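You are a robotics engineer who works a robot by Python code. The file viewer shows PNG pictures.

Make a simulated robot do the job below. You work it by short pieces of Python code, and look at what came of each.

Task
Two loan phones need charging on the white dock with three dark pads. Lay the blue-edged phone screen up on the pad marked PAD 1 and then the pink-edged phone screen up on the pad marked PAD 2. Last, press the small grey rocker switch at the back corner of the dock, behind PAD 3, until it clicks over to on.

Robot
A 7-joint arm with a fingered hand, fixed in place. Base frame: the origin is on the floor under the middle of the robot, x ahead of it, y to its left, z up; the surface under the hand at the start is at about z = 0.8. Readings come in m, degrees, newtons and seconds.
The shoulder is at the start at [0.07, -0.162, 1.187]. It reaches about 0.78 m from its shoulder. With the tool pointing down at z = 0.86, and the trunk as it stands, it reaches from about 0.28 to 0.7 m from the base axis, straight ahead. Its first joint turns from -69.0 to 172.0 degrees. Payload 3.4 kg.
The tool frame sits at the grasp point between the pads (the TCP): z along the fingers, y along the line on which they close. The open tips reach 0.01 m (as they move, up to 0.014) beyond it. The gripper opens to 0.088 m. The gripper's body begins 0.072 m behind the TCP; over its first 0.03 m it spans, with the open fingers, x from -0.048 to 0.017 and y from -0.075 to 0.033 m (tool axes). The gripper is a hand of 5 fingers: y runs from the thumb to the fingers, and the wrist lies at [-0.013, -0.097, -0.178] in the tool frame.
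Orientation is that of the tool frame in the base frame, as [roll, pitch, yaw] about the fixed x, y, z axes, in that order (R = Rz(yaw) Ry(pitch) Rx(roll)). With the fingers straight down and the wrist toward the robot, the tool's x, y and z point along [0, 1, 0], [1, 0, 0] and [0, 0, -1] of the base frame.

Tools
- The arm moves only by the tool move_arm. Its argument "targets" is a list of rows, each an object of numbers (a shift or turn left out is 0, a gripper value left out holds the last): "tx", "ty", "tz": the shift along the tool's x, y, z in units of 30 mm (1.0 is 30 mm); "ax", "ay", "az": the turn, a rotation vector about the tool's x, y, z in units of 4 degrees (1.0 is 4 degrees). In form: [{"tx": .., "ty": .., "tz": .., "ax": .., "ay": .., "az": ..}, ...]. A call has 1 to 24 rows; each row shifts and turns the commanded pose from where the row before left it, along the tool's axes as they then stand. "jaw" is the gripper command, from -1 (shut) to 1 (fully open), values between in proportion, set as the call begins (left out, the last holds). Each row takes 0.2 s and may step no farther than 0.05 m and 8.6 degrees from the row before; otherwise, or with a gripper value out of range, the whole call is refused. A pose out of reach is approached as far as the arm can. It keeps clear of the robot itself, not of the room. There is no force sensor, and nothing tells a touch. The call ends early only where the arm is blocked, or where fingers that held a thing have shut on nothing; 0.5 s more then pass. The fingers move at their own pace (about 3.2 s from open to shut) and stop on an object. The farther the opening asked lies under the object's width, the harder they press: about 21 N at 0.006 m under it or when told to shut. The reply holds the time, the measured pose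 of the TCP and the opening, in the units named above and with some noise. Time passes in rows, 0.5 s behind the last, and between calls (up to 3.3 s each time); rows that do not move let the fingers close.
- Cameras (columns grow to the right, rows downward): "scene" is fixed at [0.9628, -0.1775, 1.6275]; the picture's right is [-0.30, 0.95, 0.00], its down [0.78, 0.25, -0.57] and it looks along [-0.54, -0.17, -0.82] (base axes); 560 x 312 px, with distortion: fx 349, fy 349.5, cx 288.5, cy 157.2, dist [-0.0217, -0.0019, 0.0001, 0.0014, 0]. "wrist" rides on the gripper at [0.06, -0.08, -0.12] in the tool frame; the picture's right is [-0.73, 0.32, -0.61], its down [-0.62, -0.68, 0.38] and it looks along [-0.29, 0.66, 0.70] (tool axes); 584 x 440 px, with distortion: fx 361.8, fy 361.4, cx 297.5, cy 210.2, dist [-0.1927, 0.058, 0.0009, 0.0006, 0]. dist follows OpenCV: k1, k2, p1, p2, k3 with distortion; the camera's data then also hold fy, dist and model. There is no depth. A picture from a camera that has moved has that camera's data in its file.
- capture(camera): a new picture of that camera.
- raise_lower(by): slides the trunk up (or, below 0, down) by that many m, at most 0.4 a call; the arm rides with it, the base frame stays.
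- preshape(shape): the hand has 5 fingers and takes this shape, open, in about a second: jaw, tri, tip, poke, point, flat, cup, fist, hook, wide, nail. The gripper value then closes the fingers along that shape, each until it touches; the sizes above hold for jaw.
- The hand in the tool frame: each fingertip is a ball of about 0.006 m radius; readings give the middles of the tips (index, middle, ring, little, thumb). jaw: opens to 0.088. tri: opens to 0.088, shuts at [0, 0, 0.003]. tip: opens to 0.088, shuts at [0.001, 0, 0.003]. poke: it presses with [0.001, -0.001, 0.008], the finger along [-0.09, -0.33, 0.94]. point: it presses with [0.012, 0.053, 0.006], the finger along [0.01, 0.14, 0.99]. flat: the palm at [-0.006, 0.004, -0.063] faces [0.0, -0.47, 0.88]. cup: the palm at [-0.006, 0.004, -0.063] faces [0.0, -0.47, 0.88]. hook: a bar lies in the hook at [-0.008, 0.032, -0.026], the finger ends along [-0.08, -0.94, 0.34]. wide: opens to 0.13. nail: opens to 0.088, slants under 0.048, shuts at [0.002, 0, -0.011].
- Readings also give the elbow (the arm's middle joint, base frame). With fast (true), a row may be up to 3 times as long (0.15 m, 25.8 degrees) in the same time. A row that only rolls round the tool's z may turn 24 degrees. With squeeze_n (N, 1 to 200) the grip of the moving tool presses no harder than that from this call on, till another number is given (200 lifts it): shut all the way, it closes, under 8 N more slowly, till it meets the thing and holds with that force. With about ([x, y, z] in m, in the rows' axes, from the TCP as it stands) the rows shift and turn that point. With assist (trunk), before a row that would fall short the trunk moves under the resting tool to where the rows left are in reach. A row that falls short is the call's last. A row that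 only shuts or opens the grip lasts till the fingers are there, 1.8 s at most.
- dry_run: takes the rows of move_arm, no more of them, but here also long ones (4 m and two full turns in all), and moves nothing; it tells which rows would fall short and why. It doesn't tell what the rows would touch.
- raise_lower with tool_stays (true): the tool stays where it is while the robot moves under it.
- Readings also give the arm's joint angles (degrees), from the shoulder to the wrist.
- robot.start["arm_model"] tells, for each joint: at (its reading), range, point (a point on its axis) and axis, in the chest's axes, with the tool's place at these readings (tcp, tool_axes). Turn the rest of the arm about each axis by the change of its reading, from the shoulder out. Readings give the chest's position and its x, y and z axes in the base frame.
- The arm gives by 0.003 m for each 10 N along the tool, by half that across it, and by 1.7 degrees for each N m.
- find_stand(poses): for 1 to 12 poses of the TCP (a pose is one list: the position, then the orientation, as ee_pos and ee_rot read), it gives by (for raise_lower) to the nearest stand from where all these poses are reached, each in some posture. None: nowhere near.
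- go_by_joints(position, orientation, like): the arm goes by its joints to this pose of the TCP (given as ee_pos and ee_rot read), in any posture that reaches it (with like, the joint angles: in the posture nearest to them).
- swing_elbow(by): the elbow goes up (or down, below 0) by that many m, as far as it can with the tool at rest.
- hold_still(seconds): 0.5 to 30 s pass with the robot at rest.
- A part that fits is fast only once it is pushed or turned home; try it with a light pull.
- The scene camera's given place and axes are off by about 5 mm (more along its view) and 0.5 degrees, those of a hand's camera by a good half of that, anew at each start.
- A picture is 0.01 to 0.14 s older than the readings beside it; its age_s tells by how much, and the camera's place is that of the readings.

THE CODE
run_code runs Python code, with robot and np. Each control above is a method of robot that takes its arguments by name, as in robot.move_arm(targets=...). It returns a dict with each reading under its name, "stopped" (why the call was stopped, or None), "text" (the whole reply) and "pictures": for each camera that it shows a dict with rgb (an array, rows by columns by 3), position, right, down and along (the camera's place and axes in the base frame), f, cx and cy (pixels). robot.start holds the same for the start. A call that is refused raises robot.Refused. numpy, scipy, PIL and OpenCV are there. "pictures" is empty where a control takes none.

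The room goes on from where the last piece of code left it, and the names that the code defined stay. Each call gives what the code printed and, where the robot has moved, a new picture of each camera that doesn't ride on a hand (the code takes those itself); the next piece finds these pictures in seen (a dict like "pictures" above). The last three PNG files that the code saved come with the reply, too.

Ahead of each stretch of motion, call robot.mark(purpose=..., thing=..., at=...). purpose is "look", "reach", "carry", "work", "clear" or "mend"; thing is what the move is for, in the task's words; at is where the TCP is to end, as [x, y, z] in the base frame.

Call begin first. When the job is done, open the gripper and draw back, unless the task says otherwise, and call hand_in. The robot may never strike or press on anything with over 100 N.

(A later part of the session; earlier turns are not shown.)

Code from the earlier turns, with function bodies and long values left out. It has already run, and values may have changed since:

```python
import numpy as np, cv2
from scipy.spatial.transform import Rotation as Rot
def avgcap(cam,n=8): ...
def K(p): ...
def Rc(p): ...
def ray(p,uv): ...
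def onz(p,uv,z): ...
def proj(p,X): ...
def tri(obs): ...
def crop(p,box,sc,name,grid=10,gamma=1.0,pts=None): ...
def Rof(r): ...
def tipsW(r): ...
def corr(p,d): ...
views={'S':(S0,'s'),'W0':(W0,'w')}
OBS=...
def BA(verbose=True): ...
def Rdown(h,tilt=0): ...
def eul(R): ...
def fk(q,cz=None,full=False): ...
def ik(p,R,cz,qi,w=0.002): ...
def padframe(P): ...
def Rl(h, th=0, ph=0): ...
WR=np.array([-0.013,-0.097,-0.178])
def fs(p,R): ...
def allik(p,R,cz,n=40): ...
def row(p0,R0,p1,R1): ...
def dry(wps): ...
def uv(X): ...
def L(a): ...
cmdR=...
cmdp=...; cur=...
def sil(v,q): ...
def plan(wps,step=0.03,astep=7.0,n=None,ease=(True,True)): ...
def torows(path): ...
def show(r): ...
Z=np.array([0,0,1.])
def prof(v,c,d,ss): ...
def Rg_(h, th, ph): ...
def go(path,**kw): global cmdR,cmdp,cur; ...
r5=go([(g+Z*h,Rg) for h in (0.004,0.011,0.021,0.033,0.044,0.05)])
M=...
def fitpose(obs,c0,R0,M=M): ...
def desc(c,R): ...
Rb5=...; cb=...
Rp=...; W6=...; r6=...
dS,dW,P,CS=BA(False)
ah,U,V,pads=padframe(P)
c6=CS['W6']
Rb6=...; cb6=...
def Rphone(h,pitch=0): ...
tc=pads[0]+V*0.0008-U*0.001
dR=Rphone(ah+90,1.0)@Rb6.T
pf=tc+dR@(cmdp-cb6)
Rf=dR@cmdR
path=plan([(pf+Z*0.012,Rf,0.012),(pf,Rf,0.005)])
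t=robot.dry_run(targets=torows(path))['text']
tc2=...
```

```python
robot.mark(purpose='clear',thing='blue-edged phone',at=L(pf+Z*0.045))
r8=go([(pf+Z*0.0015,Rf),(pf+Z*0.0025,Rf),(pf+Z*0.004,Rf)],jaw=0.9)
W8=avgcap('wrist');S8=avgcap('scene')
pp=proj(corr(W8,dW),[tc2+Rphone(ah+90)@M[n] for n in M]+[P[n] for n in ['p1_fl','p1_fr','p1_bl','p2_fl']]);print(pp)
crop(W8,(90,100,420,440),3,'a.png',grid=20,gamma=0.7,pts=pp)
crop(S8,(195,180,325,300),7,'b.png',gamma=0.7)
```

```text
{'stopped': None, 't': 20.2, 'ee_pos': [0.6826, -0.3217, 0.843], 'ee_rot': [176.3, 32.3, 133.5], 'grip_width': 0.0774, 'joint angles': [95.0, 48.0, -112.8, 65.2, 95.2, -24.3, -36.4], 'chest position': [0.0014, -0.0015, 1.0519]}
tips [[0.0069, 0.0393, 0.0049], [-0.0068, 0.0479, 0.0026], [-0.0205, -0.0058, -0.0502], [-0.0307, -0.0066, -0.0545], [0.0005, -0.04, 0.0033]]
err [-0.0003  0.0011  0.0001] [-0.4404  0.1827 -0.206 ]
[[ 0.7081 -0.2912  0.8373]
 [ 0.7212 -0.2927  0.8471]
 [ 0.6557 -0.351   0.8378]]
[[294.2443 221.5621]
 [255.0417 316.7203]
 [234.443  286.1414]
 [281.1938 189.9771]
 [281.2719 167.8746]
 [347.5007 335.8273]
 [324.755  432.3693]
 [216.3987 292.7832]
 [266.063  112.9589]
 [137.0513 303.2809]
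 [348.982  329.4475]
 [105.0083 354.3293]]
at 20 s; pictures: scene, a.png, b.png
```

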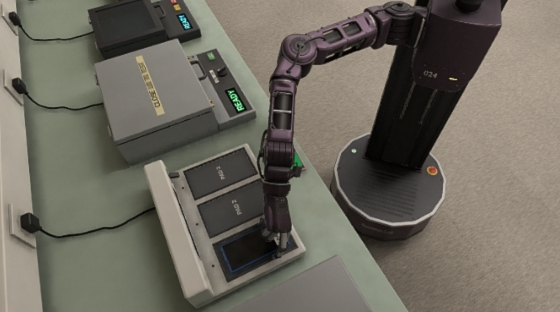

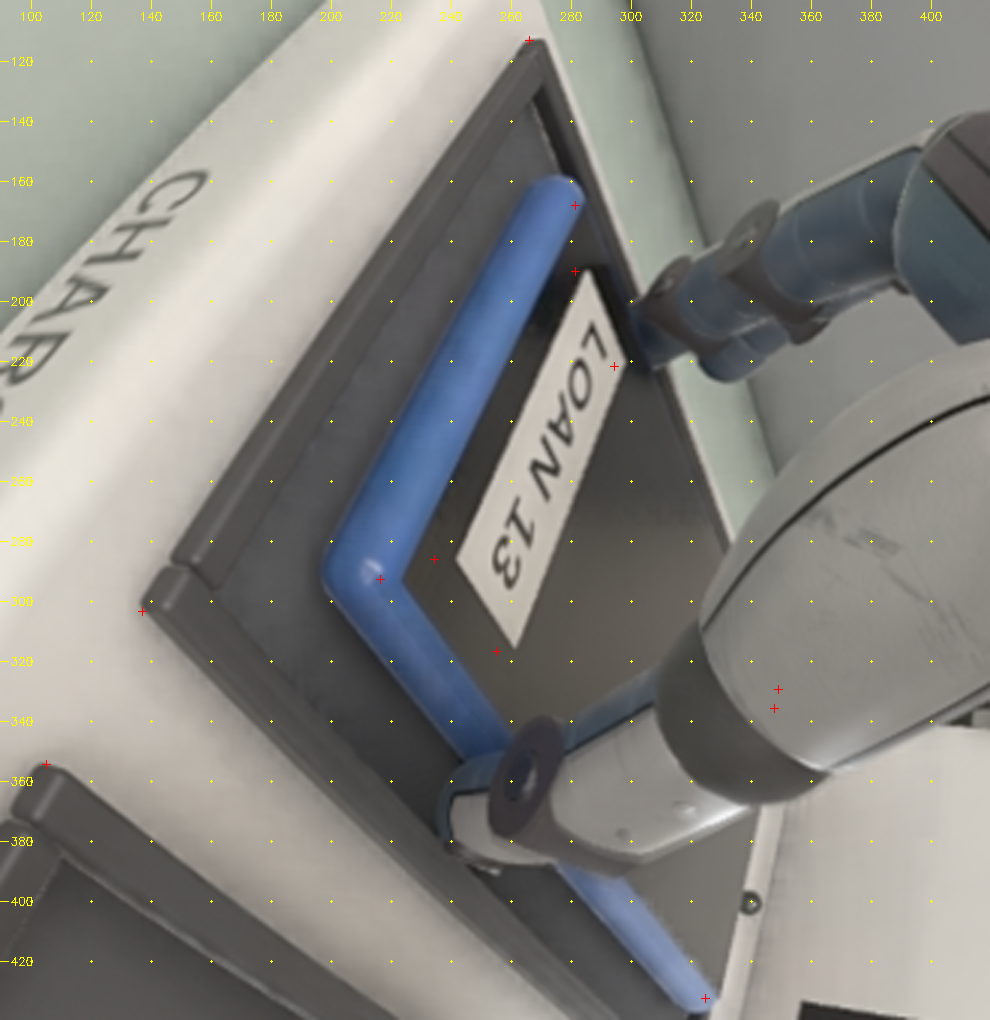

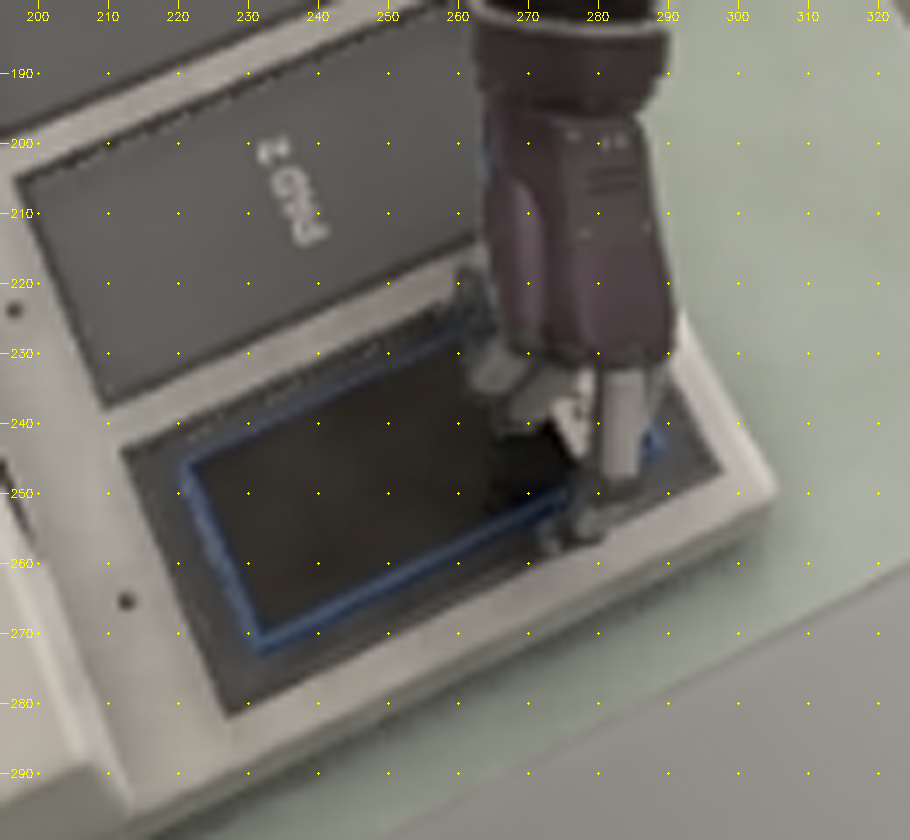

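```python
p0=cmdp.copy()
r9=go([(p0+Z*h,Rf) for h in (0.002,0.0045,0.008,0.014,0.024,0.035)])
W9=avgcap('wrist');S9=avgcap('scene')
pp=proj(corr(W9,dW),[tc2+Rphone(ah+90)@M[n] for n in M]+[P[n] for n in ['p1_fl','p1_fr','p1_bl','p2_fl','led1']]);print(pp)
crop(W9,(20,100,380,440),3,'a.png',grid=10,gamma=0.7,pts=pp)
crop(S9,(195,180,325,300),7,'b.png',gamma=0.7)
```

```text
{'stopped': None, 't': 22.0, 'ee_pos': [0.6832, -0.3239, 0.8767], 'ee_rot': [176.5, 32.4, 133.2], 'grip_width': 0.0807, 'joint angles': [100.3, 48.4, -114.5, 66.4, 96.6, -27.9, -36.0], 'chest position': [0.0013, -0.001, 1.0513]}
tips [[0.0064, 0.044, 0.0037], [-0.0068, 0.0479, 0.0026], [-0.0207, -0.0057, -0.0456], [-0.0301, -0.0067, -0.052], [0.0005, -0.0476, 0.0021]]
err [ 0.0003 -0.0011 -0.0012] [-0.0797  0.0673  0.0406]
[[ 0.712  -0.2901  0.8724]
 [ 0.722  -0.2951  0.8806]
 [ 0.6502 -0.358   0.8722]]
[[228.2268 217.9482]
 [179.4012 302.7826]
 [155.1829 274.3055]
 [212.0769 189.0194]
 [212.8063 168.8019]
 [299.4997 327.4331]
 [270.2262 417.3479]
 [135.0238 279.2095]
 [200.8178 118.5588]
 [ 58.2059 285.0521]
 [305.4526 321.9305]
 [ 26.2236 325.8746]
 [292.1391 389.655 ]]
at 22 s; pictures: scene, a.png, b.png
```

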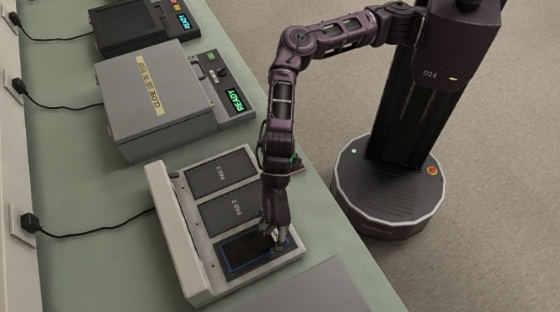

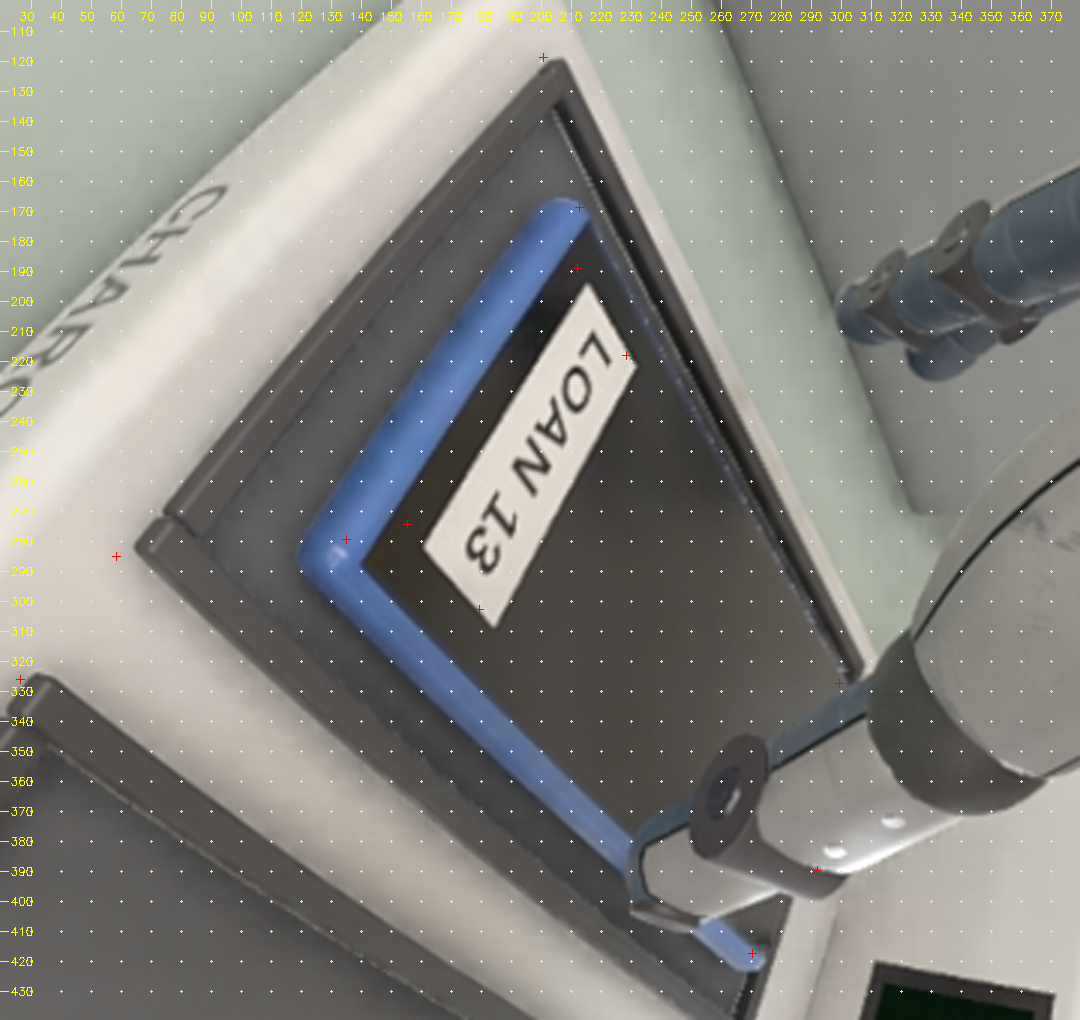

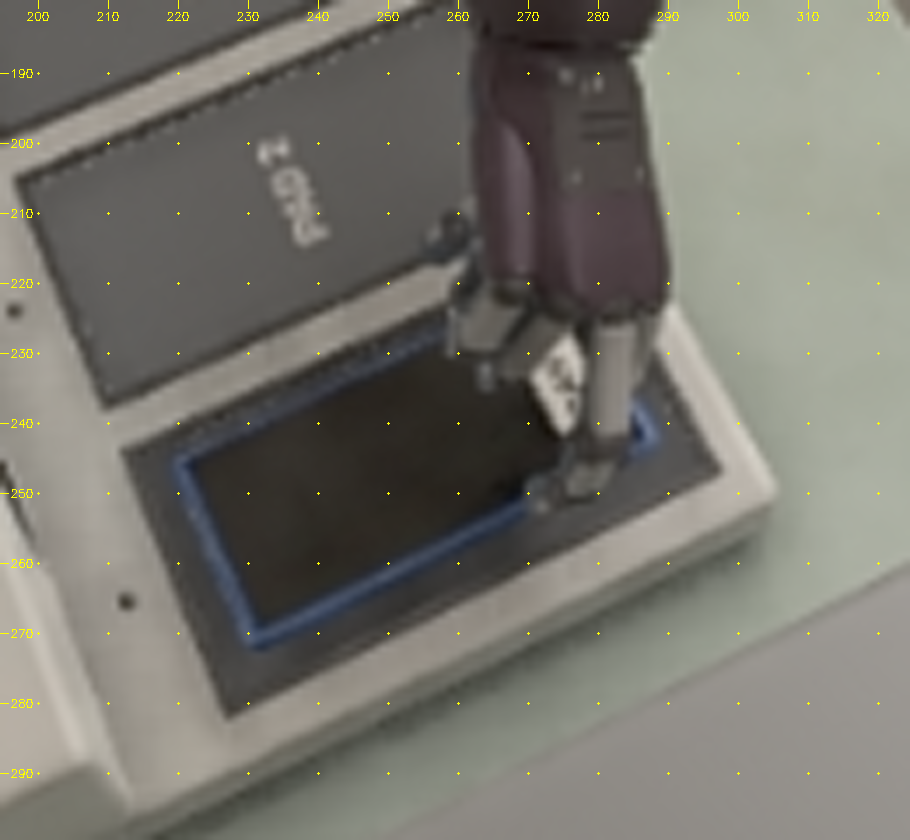

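```python
c9=corr(W9,dW)
cb9,Rb9=fitpose([(c9,'bl1',(232.3,221.5)),(c9,'bl2',(184,309.3)),(c9,'bl3',(160,282)),(c9,'bl4',(215.3,193.8)),(c9,'bs1',(216.3,174)),(c9,'bs4',(140,288)),(c9,'bs3',(275,417.5)),(CS['S'],'bs2',(231.5,269.3)),(CS['S'],'bs3',(221.5,246))],tc2,Rphone(ah+90))
desc(cb9,Rb9);print(uv(cb9))
zt=0.808
G=np.array([P[f'g{i}'] for i in range(1,5)]);PL=np.array([P[f'pl{i}'] for i in range(1,5)])
pv=G.mean(0)-PL.mean(0);pv[2]=0;pv/=np.linalg.norm(pv);pu=np.array([pv[1],-pv[0],0]);ph=np.degrees(np.arctan2(pu[1],pu[0]))
PS=np.array([onz(CS['W0'],q,zt) for q in [(87.4,194.3),(137.8,196.6),(149,301),(94.2,307)]]);pc=PS.mean(0);print(pc,ph,uv(pc))
TH2=5;D2=0.021
g2=pc+pv*D2;g2[2]=0.8095;R2=Rg_(ph,TH2,1.2)
pl2=pads[1]-U*(D2+0.003);pl2[2]=0.841;R2p=Rg_(ah+90,TH2,1.2)
print(np.linalg.norm(pl2+R2p@WR-[.0693,-.1604,1.052]))
pre2=g2+Z*0.055
wps=[(cmdp*0.5+pre2*0.5+Z*0.03,Rg_(-2,17,2)),(pre2,R2)]
print(dry(wps+[(g2,R2),(g2+Z*0.07,R2),((g2+pl2)/2+Z*0.07,Rg_(0,TH2,1.2)),(pl2+Z*0.04,R2p),(pl2,R2p)])['text'])
path=plan(wps,step=0.035,astep=7.8);print(len(path),robot.dry_run(targets=torows(path))['text'])
q=np.array(cur['joint angles'])
for p_,R_ in path:
    q,e,a=ik(p_,R_,1.052,q,w=0.02);print(np.round(q),round(e,4),uv(p_),fk(q,1.052,True)[2][3])
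print(max(np.linalg.norm([r_['ax'],r_['ay'],r_['az']])*4 for r_ in torows(path)))
```

```text
res [-0.2  0.5  0.3 -0.  -0.2  0.1  0.4 -0.1 -0.1 -0.8 -0.2 -0.  -0.   0.4
  0.1  1.5 -0.7  0.1]
centre [ 0.7079 -0.3483  0.8385] heading 45.85239685634656 pitch -0.1486929473900941 roll 0.45007619740857635
bottom corners [[ 0.6792 -0.2709  0.8301]
 [ 0.7862 -0.3746  0.8305]
 [ 0.7367 -0.4256  0.8299]
 [ 0.6298 -0.3218  0.8296]]
[0.0011 0.0004 0.8385]
[ 0.4121 -0.3712  0.808 ] -49.01378686226863 [-0.191  -0.2257  0.808 ]
0.5660495401906694
would fall short: row 2, 4 (row 2: joint 3, 6 at its end (1 is at the shoulder); short by 0.009 m and 3.0 degrees; another posture of the arm reaches the last pose; with assist the robot looks for a place from which the rows are in reach)
fingertips at the last pose, as now bent (base frame): [[0.634, -0.376, 0.838], [0.647, -0.383, 0.84], [0.615, -0.429, 0.889], [0.62, -0.436, 0.896], [0.574, -0.446, 0.838]]
15 would fall short: row 15 (row 15: joint 3, 6 at its end (1 is at the shoulder); short by 0.011 m and 3.0 degrees; another posture of the arm reaches the last pose; with assist the robot looks for a place from which the rows are in reach)
fingertips at the last pose, as now bent (base frame): [[0.462, -0.386, 0.861], [0.454, -0.398, 0.863], [0.41, -0.363, 0.912], [0.402, -0.369, 0.919], [0.396, -0.321, 0.862]]
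[ 102.   49. -117.   69.   92.  -28.  -29.] 0.0 [-0.0391 -0.0055  0.881 ] [ 0.2881 -0.3778  1.0856]
[ 105.   51. -119.   75.   82.  -30.  -12.] 0.0 [-0.0483 -0.0176  0.8863] [ 0.2779 -0.3862  1.0941]
[ 107.   54. -119.   81.   72.  -35.    3.] 0.0 [-0.0597 -0.0327  0.8917] [ 0.266  -0.3956  1.0992]
[ 109.   56. -119.   87.   66.  -41.   15.] 0.0 [-0.0712 -0.0479  0.8957] [ 0.2555 -0.4035  1.1021]
[ 111.   58. -118.   91.   62.  -47.   25.] 0.0 [-0.0827 -0.0632  0.8985] [ 0.2462 -0.41    1.104 ]
[ 112.   60. -118.   95.   60.  -53.   33.] 0.0 [-0.0942 -0.0784  0.9003] [ 0.2378 -0.4154  1.1052]
[ 113.   62. -118.   99.   60.  -59.   41.] 0.0 [-0.1058 -0.0937  0.9011] [ 0.2301 -0.4202  1.1059]
[ 114.   63. -118.  103.   58.  -65.   49.] 0.0 [-0.1173 -0.109   0.901 ] [ 0.2217 -0.4254  1.1051]
[ 114.   65. -118.  107.   56.  -70.   57.] 0.0 [-0.1289 -0.1244  0.8992] [ 0.2125 -0.4309  1.1026]
[ 115.   67. -118.  111.   55.  -75.   65.] 0.0 [-0.1406 -0.1398  0.8956] [ 0.204  -0.4359  1.0994]
[ 115.   69. -118.  115.   54.  -79.   73.] 0.0 [-0.1522 -0.1552  0.8904] [ 0.1959 -0.4403  1.0955]
[ 121.   70. -127.  118.   55.  -81.   83.] 0.0 [-0.1639 -0.1706  0.8837] [ 0.1887 -0.4419  1.1043]
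[ 130.   69. -139.  121.   56.  -81.   93.] 0.0 [-0.1756 -0.1861  0.8757] [ 0.1831 -0.4411  1.1193]
[ 135.   68. -146.  124.   57.  -81.  101.] 0.0 [-0.1849 -0.1985  0.8684] [ 0.1793 -0.4402  1.1288]
[ 135.   69. -147.  124.   58.  -81.  103.] 0.0031 [-0.1896 -0.2048  0.8645] [ 0.1761 -0.4422  1.1258]
7.232405950984762
at 22 s; pictures: scene
```

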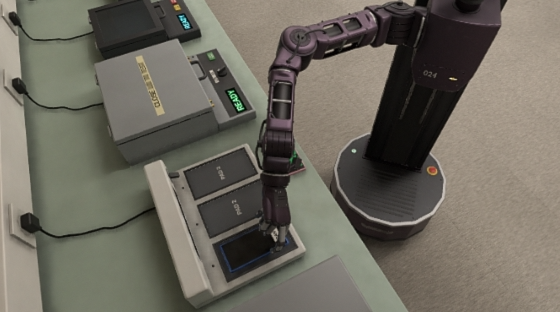

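```python
for h,ph_,dh in [(0.03,1.2,0),(0.03,3,0),(0.035,4,0),(0.035,3,3),(0.04,3,5)]:
    pre2=g2+Z*h
    wps=[(cmdp*0.5+pre2*0.5+Z*0.03,Rg_(-2,17,3)),(pre2,Rg_(ph+dh,TH2,ph_))]
    print(h,ph_,dh,dry(wps+[(g2,R2),(g2+Z*0.02,R2),(g2+Z*0.055,Rg_(ph+10,TH2,3)),((g2+pl2)/2+Z*0.07,Rg_(0,TH2,1.2)),(pl2+Z*0.04,R2p),(pl2,R2p)])['text'].split('\n')[0])
    print(ik(pre2,wps[-1][1],1.052,np.array([130,67,-147,124,55,-76,103.]),w=0.02))
print(ik(g2,R2,1.052,np.array([125,67,-147,124,55,-70,103.]),w=0.02))
```

```text
0.03 1.2 0 every row is in reach
(array([ 130.3034,   67.968 , -147.    ,  124.1499,   53.7915,  -80.1969,
        107.2405]), np.float64(5.532064799147461e-07), np.float64(0.0003110557296208137))
0.03 3 0 would fall short: row 2 (row 2: joint 3, 6 at its end (1 is at the shoulder); short by 0.005 m and 2.0 degrees; another posture of the arm reaches the last pose; with assist the robot looks for a place from which the rows are in reach)
(array([ 129.7022,   67.8672, -147.    ,  125.0583,   51.6489,  -81.    ,
        108.8046]), np.float64(0.0005993896315084139), np.float64(0.21746364887358868))
0.035 4 0 would fall short: row 2 (row 2: joint 3, 6 at its end (1 is at the shoulder); short by 0.009 m and 3.0 degrees; another posture of the arm reaches the last pose; with assist the robot looks for a place from which the rows are in reach)
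(array([ 130.4267,   68.1376, -147.    ,  125.1862,   51.4554,  -81.    ,
        108.3284]), np.float64(0.002698962735342863), np.float64(0.9760077312923046))
0.035 3 3 every row is in reach
(array([ 131.1793,   69.5831, -147.    ,  125.9846,   50.8331,  -80.5385,
        105.1837]), np.float64(8.721511837224271e-07), np.float64(0.00037617980099297033))
0.04 3 5 every row is in reach
(array([ 132.5533,   70.8244, -147.    ,  126.4687,   50.7206,  -80.136 ,
        102.3134]), np.float64(1.1707168494921258e-06), np.float64(0.0003361371902105341))
(array([ 124.1736,   66.8786, -147.    ,  122.9809,   49.5856,  -77.5228,
        111.2083]), np.float64(1.128554725092844e-06), np.float64(0.0007239665318663618))
at 22 s; pictures: scene
```

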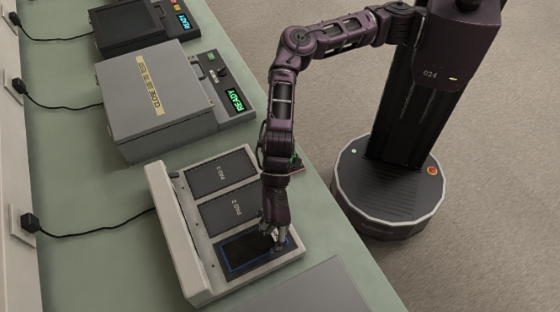

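```python
up=Z*0.035
pre2=g2+Z*0.045
wps=[((cmdp+up)*0.5+pre2*0.5+Z*0.014,Rg_(0,17,2)),(pre2,Rg_(ph+3,TH2,1.2))]
t=dry([(a-up,b) for a,b in wps+[(g2,R2),(g2+Z*0.045,R2),((g2+pl2)/2+Z*0.07,Rg_(0,TH2,1.2)),(pl2+Z*0.04,R2p),(pl2,R2p)]])['text'];print(t)
if t.startswith('every'):
    robot.mark(purpose='reach',thing='pink-edged phone',at=L(g2))
    cur=robot.raise_lower(by=0.035);cmdp=cmdp+up;show(cur)
    path=plan(wps,step=0.035,astep=8);t=robot.dry_run(targets=torows(path))['text'];print(len(path),t)
    if t.startswith('every'):
        r10=go(path,jaw=1)
        W10=avgcap('wrist');S10=avgcap('scene')
        nm=['g1','g2','g3','g4','p2_fl','p2_fr','p2_bl','p2_br','p3_fl','p3_bl','p3_br','led1','led2','led3','p1_fr','p1_br','p1_fl','p1_bl','sw_tip_l']
        pp=proj(corr(W10,dW),[P[n] for n in nm])
        for n,q in zip(nm,pp): print(n,q)
        crop(W10,(0,0,584,440),2,'a.png',grid=20,gamma=0.8,pts=pp)
```

```text
every row is in reach
fingertips at the last pose, as now bent (base frame): [[0.634, -0.376, 0.803], [0.647, -0.383, 0.805], [0.615, -0.429, 0.854], [0.62, -0.436, 0.861], [0.574, -0.446, 0.803]]
{'stopped': None, 't': 23.0, 'ee_pos': [0.6826, -0.3234, 0.9115], 'ee_rot': [176.6, 32.3, 133.4], 'grip_width': 0.0805, 'joint angles': [101.3, 48.1, -116.3, 66.4, 97.9, -27.2, -36.2], 'chest position': [0.0015, -0.0016, 1.0874]}
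tips [[0.0064, 0.044, 0.0037], [-0.0068, 0.0479, 0.0026], [-0.0207, -0.0057, -0.0456], [-0.0301, -0.0067, -0.052], [0.0005, -0.0476, 0.0021]]
err [-0.0003 -0.0006 -0.0014] [-0.0868  0.1771 -0.1221]
[[ 0.7114 -0.2896  0.9072]
 [ 0.7213 -0.2945  0.9153]
 [ 0.6497 -0.3576  0.9071]]
14 every row is in reach
fingertips at the last pose, as now bent (base frame): [[0.463, -0.385, 0.852], [0.456, -0.397, 0.854], [0.411, -0.364, 0.903], [0.403, -0.37, 0.91], [0.394, -0.323, 0.852]]
{'stopped': None, 't': 26.2, 'ee_pos': [0.4274, -0.3581, 0.855], 'ee_rot': [178.7, 4.9, 43.8], 'grip_width': 0.0811, 'joint angles': [120.7, 71.5, -138.9, 124.9, 48.4, -80.9, 104.8], 'chest position': [0.001, -0.0019, 1.0881]}
tips [[0.0065, 0.0471, 0.0026], [-0.0071, 0.0498, 0.0027], [-0.0207, -0.0057, -0.0456], [-0.0301, -0.0067, -0.052], [0.0007, -0.0506, 0.0016]]
err [-0.0005 -0.0007  0.0005] [-0.0884  0.0971  0.0831]
[[ 0.4646 -0.3877  0.8529]
 [ 0.4567 -0.3991  0.854 ]
 [ 0.3927 -0.3213  0.8522]]
g1 [282.6948 276.2741]
g2 [236.8063 368.7846]
g3 [137.6114 291.4976]
g4 [206.6101 204.3949]
p2_fl [150.7656  -2.977 ]
p2_fr [272.8759 118.6742]
p2_bl [266.3873 -49.8154]
p2_br [336.1913  28.6005]
p3_fl [289.5214 135.28  ]
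p3_bl [346.7589  40.8177]
p3_br [404.9263 112.4549]
led1 [ 224.2531 -103.8403]
led2 [306.5297 -13.0222]
led3 [378.5624  72.1148]
p1_fr [131.4538 -21.9182]
p1_br [255.3778 -62.1039]
p1_fl [ -88.7716 -255.6582]
p1_bl [ 174.7143 -154.6303]
sw_tip_l [411.4018  72.8143]
at 27 s; pictures: scene, a.png
```

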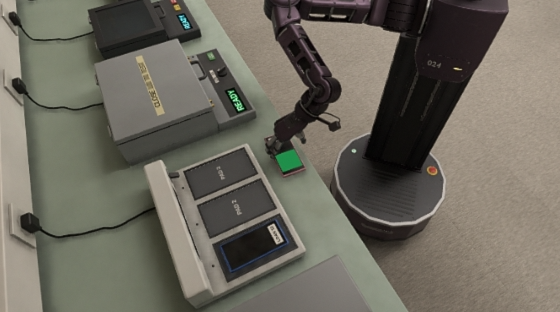

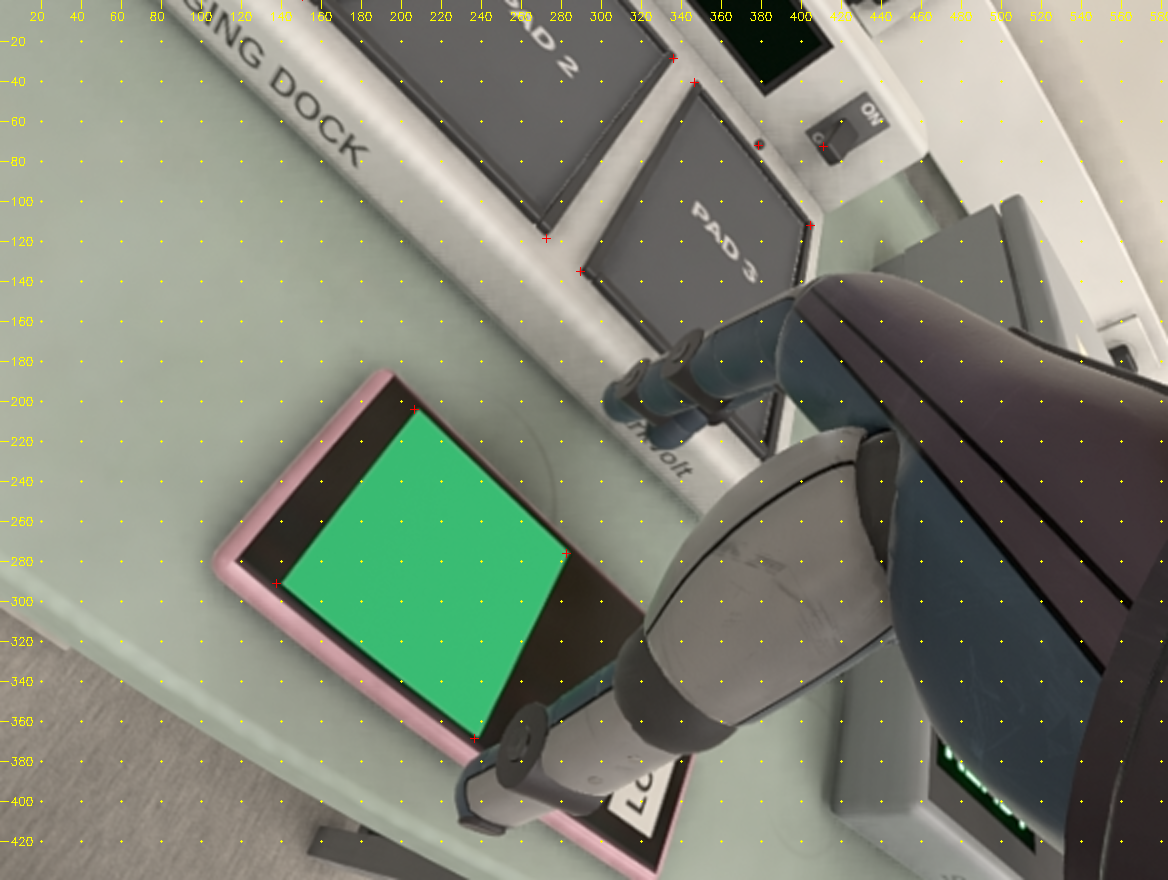

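```python
crop(W10,(365,30,470,125),10,'a.png',gamma=0.7)
crop(W10,(100,175,300,385),5,'b.png',gamma=0.8)
crop(W10,(255,10,415,240),5,'c.png',gamma=0.8)
```

```text
at 27 s; pictures: a.png, b.png, c.png
```

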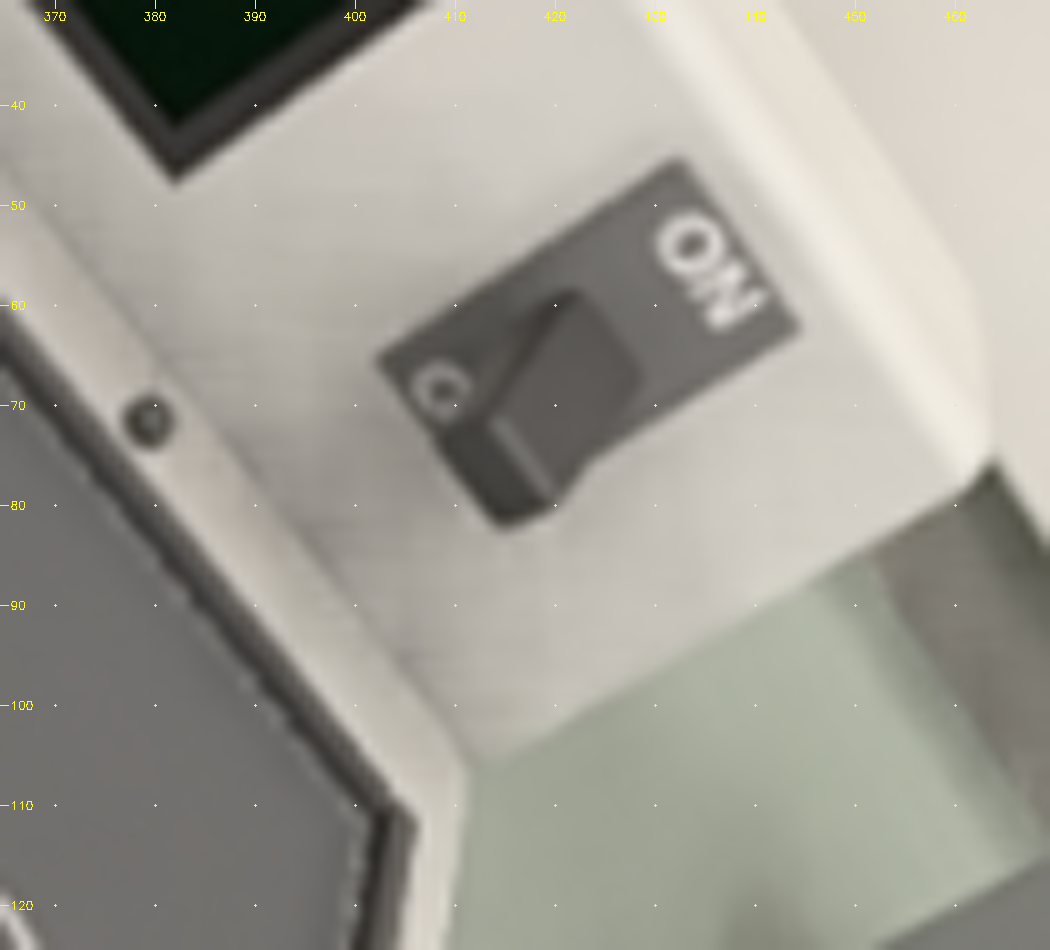

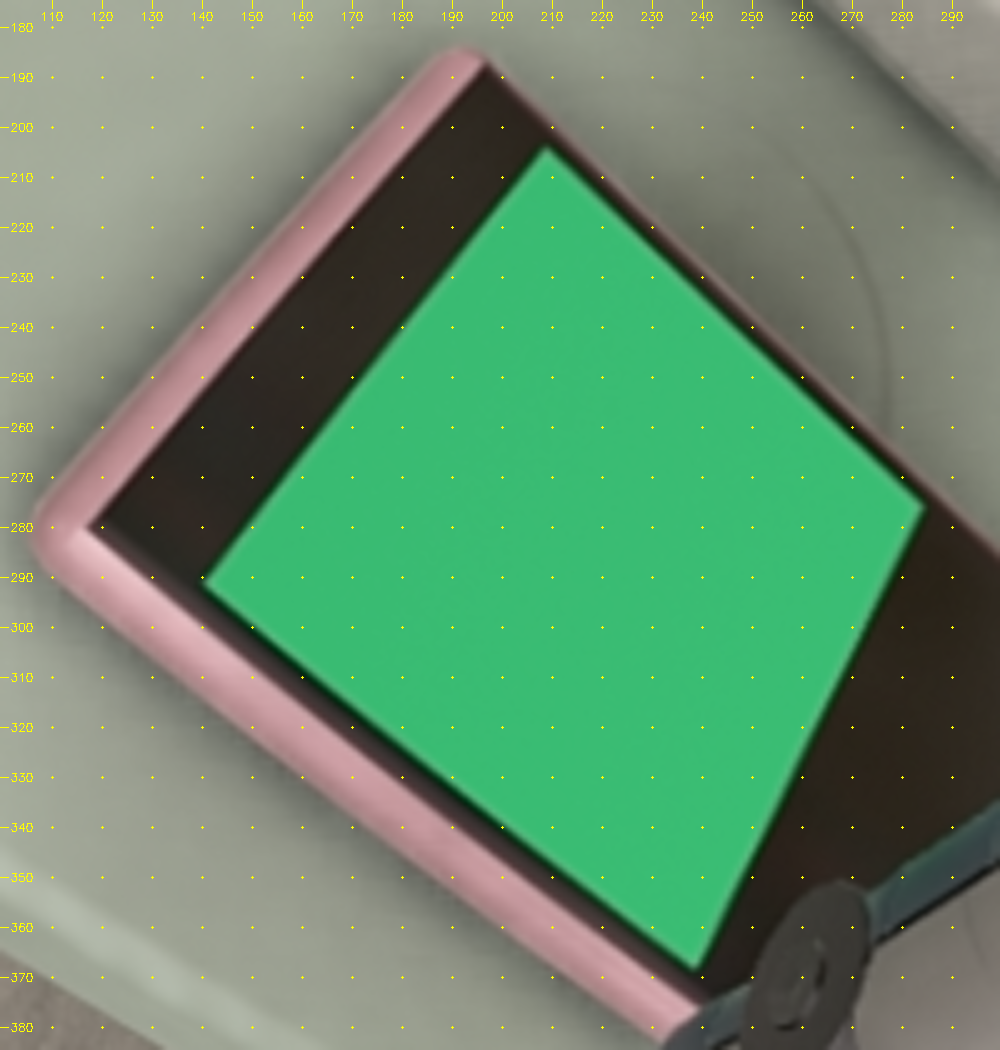

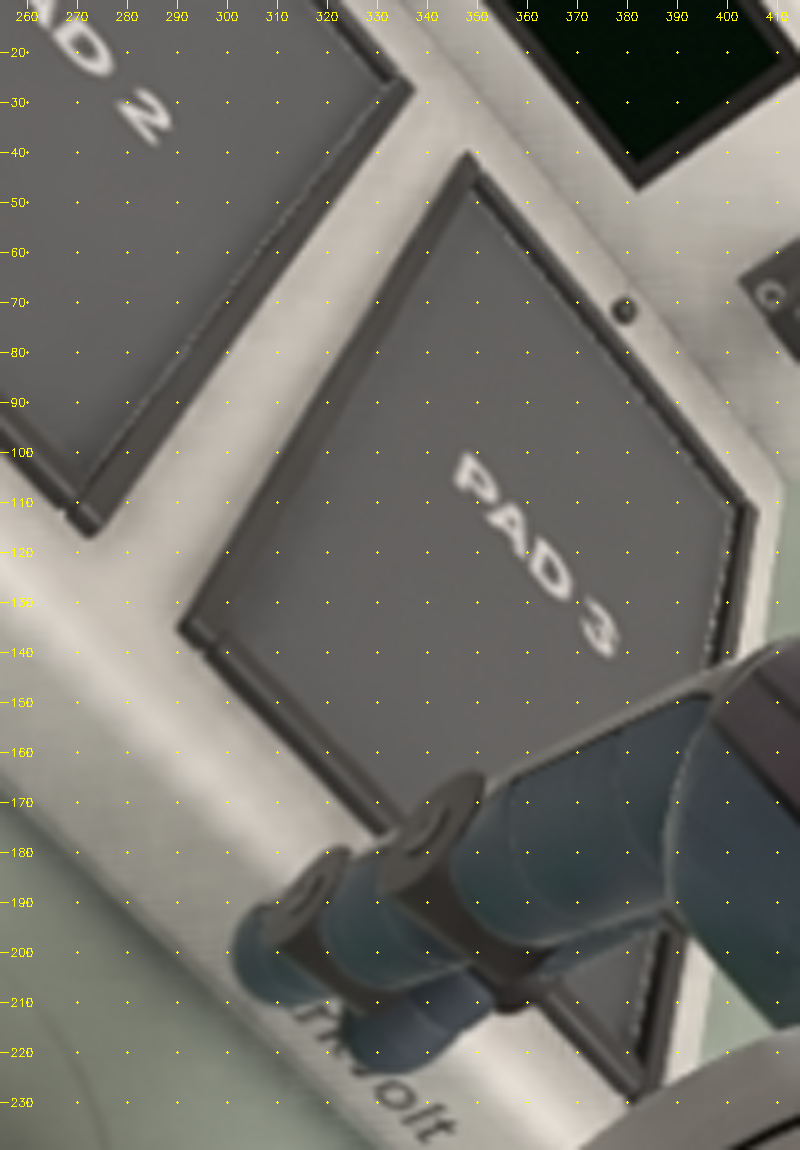

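```python
views['W10']=(W10,'w')
for n,q in {'g1':(284.8,276),'g2':(238.8,368.8),'g3':(140,291.3),'g4':(208.8,203.4),'led3':(379.3,71.5),'p2_fr':(273.5,117),'p3_fl':(290.7,134.8),'p3_fr':(383.5,230.5),'p3_bl':(348,39.6),'p2_br':(337.7,27.2),'p3_br':(406.3,111.5),
  'sw_tip_l':(412.5,70.8),'sw_tip_r':(420,79.8),'sw_base_l':(422,58.3),'sw_base_r':(429,67.3),'plate_tr':(444.8,62),'ps1':(197,187.4),'ps4':(116.5,280)}.items(): OBS.append(('W10',n,q,0.4 if n[0] in 'gl' else 0.8))
OBS+=[('W0','plate_tr',(342.8,236.2),0.5),('W0','ps1',(137.8,196.6),0.5),('W0','ps4',(87.4,194.3),0.5)]
OBS[:]=[(v,n.replace('plate_','wall_'),q,s_) for v,n,q,s_ in OBS]
dS,dW,P,CS=BA(False);ah,U,V,pads=padframe(P);print(ah,pads)
for n in P:
    if n[0] in 'gsw' or n[:2] in('ps','to'): print(n,P[n],uv(P[n]))
off=CS['W10']['position']-corr(W10,dW)['position'];print('off',off)
G=np.array([P[f'g{i}'] for i in range(1,5)]);PL=np.array([P[f'pl{i}'] for i in range(1,5)])
pv=G.mean(0)-PL.mean(0);pv[2]=0;pv/=np.linalg.norm(pv);pu=np.array([pv[1],-pv[0],0]);ph=np.degrees(np.arctan2(pu[1],pu[0]))
zt=G[:,2].mean()-0.0003
PS=np.array([onz(CS['W10'],q,zt) for q in [(197,187.4),(116.5,280)]]);pc=PS.mean(0)-pv*0.0705;print(pc,ph,np.linalg.norm(PS[0]-PS[1]))
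Rpk=np.array([pu,pv,Z]).T
MP={n:Rpk.T@(P[n]-pc) for n in ['g1','g2','g3','g4','pl1','pl2','pl3','pl4']};MP.update({'ps'+k[2]:M[k] for k in M if k[:2]=='bs'});print(MP)
g2=pc+pv*D2+pu*0.0005;g2[2]=0.8092;R2=Rg_(ph,TH2,0.7)
print((np.array(cur['fingertips'])@R2.T+g2-pc)@Rpk)
if np.linalg.norm(pc-[0.4121,-0.3712,0.808])<0.003:
    robot.mark(purpose='reach',thing='pink-edged phone',at=L(g2))
    path=plan([(g2+Z*0.014,R2,0.014),(g2,R2,0.008)]);t=robot.dry_run(targets=torows(path))['text'];print(len(path),t)
    if t.startswith('every'):
        r11=go(path);W11=avgcap('wrist')
        pp=proj(corr(W11,dW),np.r_[[P[n] for n in nm],tipsW(r11)[[0,1,4]]]);print(pp[:4])
        crop(W11,(130,0,520,440),2,'a.png',grid=20,gamma=0.8,pts=pp)
```

```text
cost 41.96034973985064 191 scene [-0.0017  0.0014 -0.0028] [-0.084  -0.1452 -0.0763] wrist [-0.0028 -0.0005  0.0015] [-0.0045 -0.3865  0.1943]
-45.18478981855277 [array([ 0.7067, -0.3478,  0.83  ]), array([ 0.6249, -0.4289,  0.83  ]), array([ 0.5431, -0.5105,  0.83  ])]
g1 [ 0.4312 -0.395   0.8084] [-0.1607 -0.2287  0.8084]
g2 [ 0.3915 -0.349   0.8083] [-0.2213 -0.2245  0.8083]
g3 [ 0.4377 -0.3091  0.8084] [-0.217  -0.1636  0.8084]
g4 [ 0.4777 -0.355   0.8083] [-0.1563 -0.1676  0.8083]
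ps1 [ 0.487  -0.3501  0.8081] [-0.1532 -0.1575  0.8081]
ps4 [ 0.4443 -0.3001  0.8075] [-0.2188 -0.1526  0.8075]
sw_base_l [ 0.6161 -0.6108  0.8701] [ 0.1227 -0.2497  0.8701]
sw_base_r [ 0.6067 -0.6191  0.8707] [ 0.1219 -0.2622  0.8707]
sw_tip_l [ 0.602  -0.5969  0.859 ] [ 0.1029 -0.25    0.859 ]
sw_tip_r [ 0.5923 -0.6039  0.8604] [ 0.101  -0.2617  0.8604]
top_fl [ 0.8395 -0.3971  0.8955] [0.1286 0.0594 0.8955]
top_fr [ 0.5893 -0.648   0.8915] [ 0.1302 -0.2949  0.8915]
wall_tr [ 0.6049 -0.6247  0.8872] [ 0.1246 -0.2674  0.8872]
off [-0.      0.0002 -0.0003]
[ 0.4125 -0.3713  0.8081] -48.95024799051967 0.06601746788357053
{'g1': array([ 0.0302, -0.0014,  0.0004]), 'g2': array([-0.0305, -0.0012,  0.0003]), 'g3': array([-0.0303,  0.0599,  0.0003]), 'g4': array([0.0305, 0.0599, 0.0002]), 'pl1': array([ 0.0254, -0.0655,  0.0003]), 'pl2': array([-0.0255, -0.0653,  0.0003]), 'pl3': array([-0.0256, -0.0464,  0.0003]), 'pl4': array([ 0.0255, -0.0465,  0.0002]), 'ps1': [0.0327, 0.0705, 0], 'ps2': [0.0327, -0.0705, 0], 'ps3': [-0.0327, -0.0705, 0], 'ps4': [-0.0327, 0.0705, 0]}
[[ 0.0476  0.0272 -0.0014]
 [ 0.0503  0.0137 -0.0003]
 [-0.0058  0.0044  0.0483]
 [-0.0069 -0.0045  0.0555]
 [-0.0501  0.0216 -0.0011]]
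6 every row is in reach
fingertips at the last pose, as now bent (base frame): [[0.465, -0.389, 0.807], [0.456, -0.4, 0.808], [0.412, -0.364, 0.857], [0.404, -0.37, 0.864], [0.395, -0.32, 0.808]]
{'stopped': None, 't': 28.6, 'ee_pos': [0.4278, -0.3579, 0.8104], 'ee_rot': [179.6, 4.9, 41.2], 'grip_width': 0.0809, 'joint angles': [111.7, 68.0, -138.9, 121.0, 44.7, -77.2, 112.4], 'chest position': [0.0011, -0.0019, 1.0881]}
tips [[0.0073, 0.0477, 0.003], [-0.0071, 0.0498, 0.0027], [-0.0207, -0.0057, -0.0456], [-0.0301, -0.0067, -0.052], [0.0007, -0.0506, 0.0016]]
err [-0.0008 -0.      0.0012] [ 0.2844  0.1016 -0.2097]
[[ 0.4645 -0.3892  0.8071]
 [ 0.4551 -0.4002  0.8087]
 [ 0.3949 -0.3195  0.8084]]
[[344.9476 261.1541]
 [307.4088 375.5361]
 [187.5571 288.0258]
 [257.7132 176.7686]]
at 29 s; pictures: scene, a.png
```

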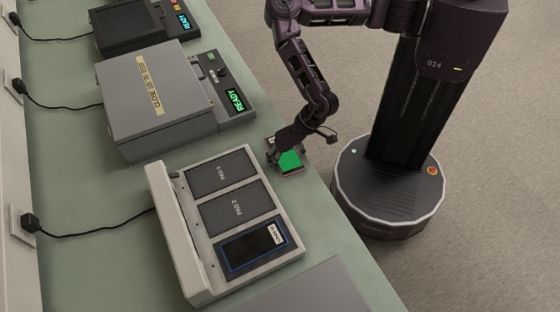

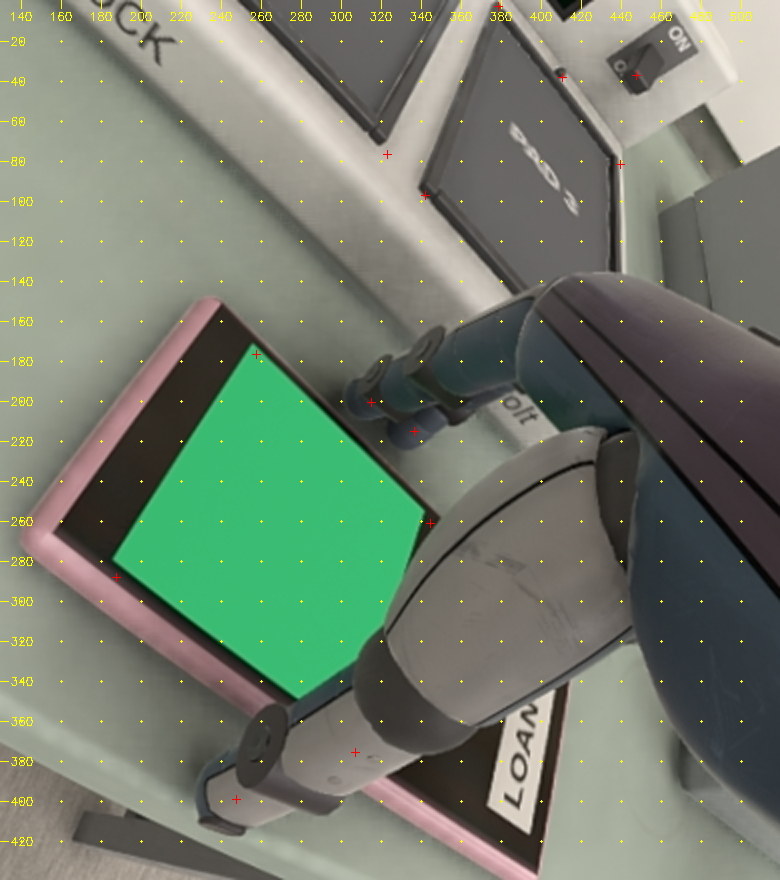

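```python
r12=go([(g2-Z*0.0003,R2)],jaw=-1)
if r12['grip_width']>0.072: r12=go([(cmdp,cmdR)],jaw=-1)
W12=avgcap('wrist')
crop(W12,(130,100,450,440),3,'a.png',grid=20,gamma=0.8)
if 0.062<r12['grip_width']<0.073:
    robot.mark(purpose='carry',thing='pink-edged phone',at=L(pl2))
    path=[(g2+Z*h,Rg_(ph+dh,TH2,0.7)) for h,dh in ((0.004,0),(0.011,0),(0.021,0),(0.033,1),(0.044,3),(0.05,5))]
    t=robot.dry_run(targets=torows(path))['text'];print(t)
    if t.startswith('every'):
        r13=go(path);W13=avgcap('wrist');S13=avgcap('scene')
        crop(W13,(130,100,450,440),3,'b.png',grid=10,gamma=0.8)
        crop(S13,(240,90,340,190),8,'c.png',gamma=0.7)
```

```text
{'stopped': None, 't': 32.6, 'ee_pos': [0.4275, -0.3578, 0.8107], 'ee_rot': [179.6, 4.9, 41.1], 'grip_width': 0.0673, 'joint angles': [111.8, 68.0, -138.9, 121.0, 44.8, -77.3, 112.4], 'chest position': [0.0008, -0.0019, 1.0881]}
tips [[0.0069, 0.0423, 0.0053], [-0.007, 0.0408, 0.0031], [-0.0212, -0.0056, -0.0513], [-0.0302, -0.0066, -0.0567], [0.0012, -0.0366, 0.003]]
err [-0.0011  0.0001  0.0018] [ 0.2931  0.1007 -0.1101]
[[ 0.4602 -0.3855  0.8051]
 [ 0.4489 -0.3933  0.8085]
 [ 0.4041 -0.3296  0.8074]]
every row is in reach
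fingertips at the last pose, as now bent (base frame): [[0.463, -0.382, 0.855], [0.453, -0.392, 0.858], [0.412, -0.365, 0.913], [0.406, -0.371, 0.919], [0.402, -0.332, 0.856]]
{'stopped': None, 't': 34.4, 'ee_pos': [0.4282, -0.3589, 0.8601], 'ee_rot': [179.3, 5.2, 46.1], 'grip_width': 0.0673, 'joint angles': [120.9, 72.5, -137.6, 124.7, 49.1, -80.3, 101.1], 'chest position': [0.0008, -0.0009, 1.0887]}
tips [[0.0069, 0.0423, 0.0053], [-0.007, 0.0408, 0.0031], [-0.0209, -0.0057, -0.0553], [-0.031, -0.0052, -0.0599], [-0.0003, -0.0371, 0.0029]]
err [-0.0004 -0.001   0.0009] [-0.0072 -0.199  -0.1135]
[[ 0.4632 -0.3836  0.8547]
 [ 0.4526 -0.3924  0.8581]
 [ 0.4011 -0.3336  0.8568]]
at 34 s; pictures: scene, a.png, b.png, c.png
```

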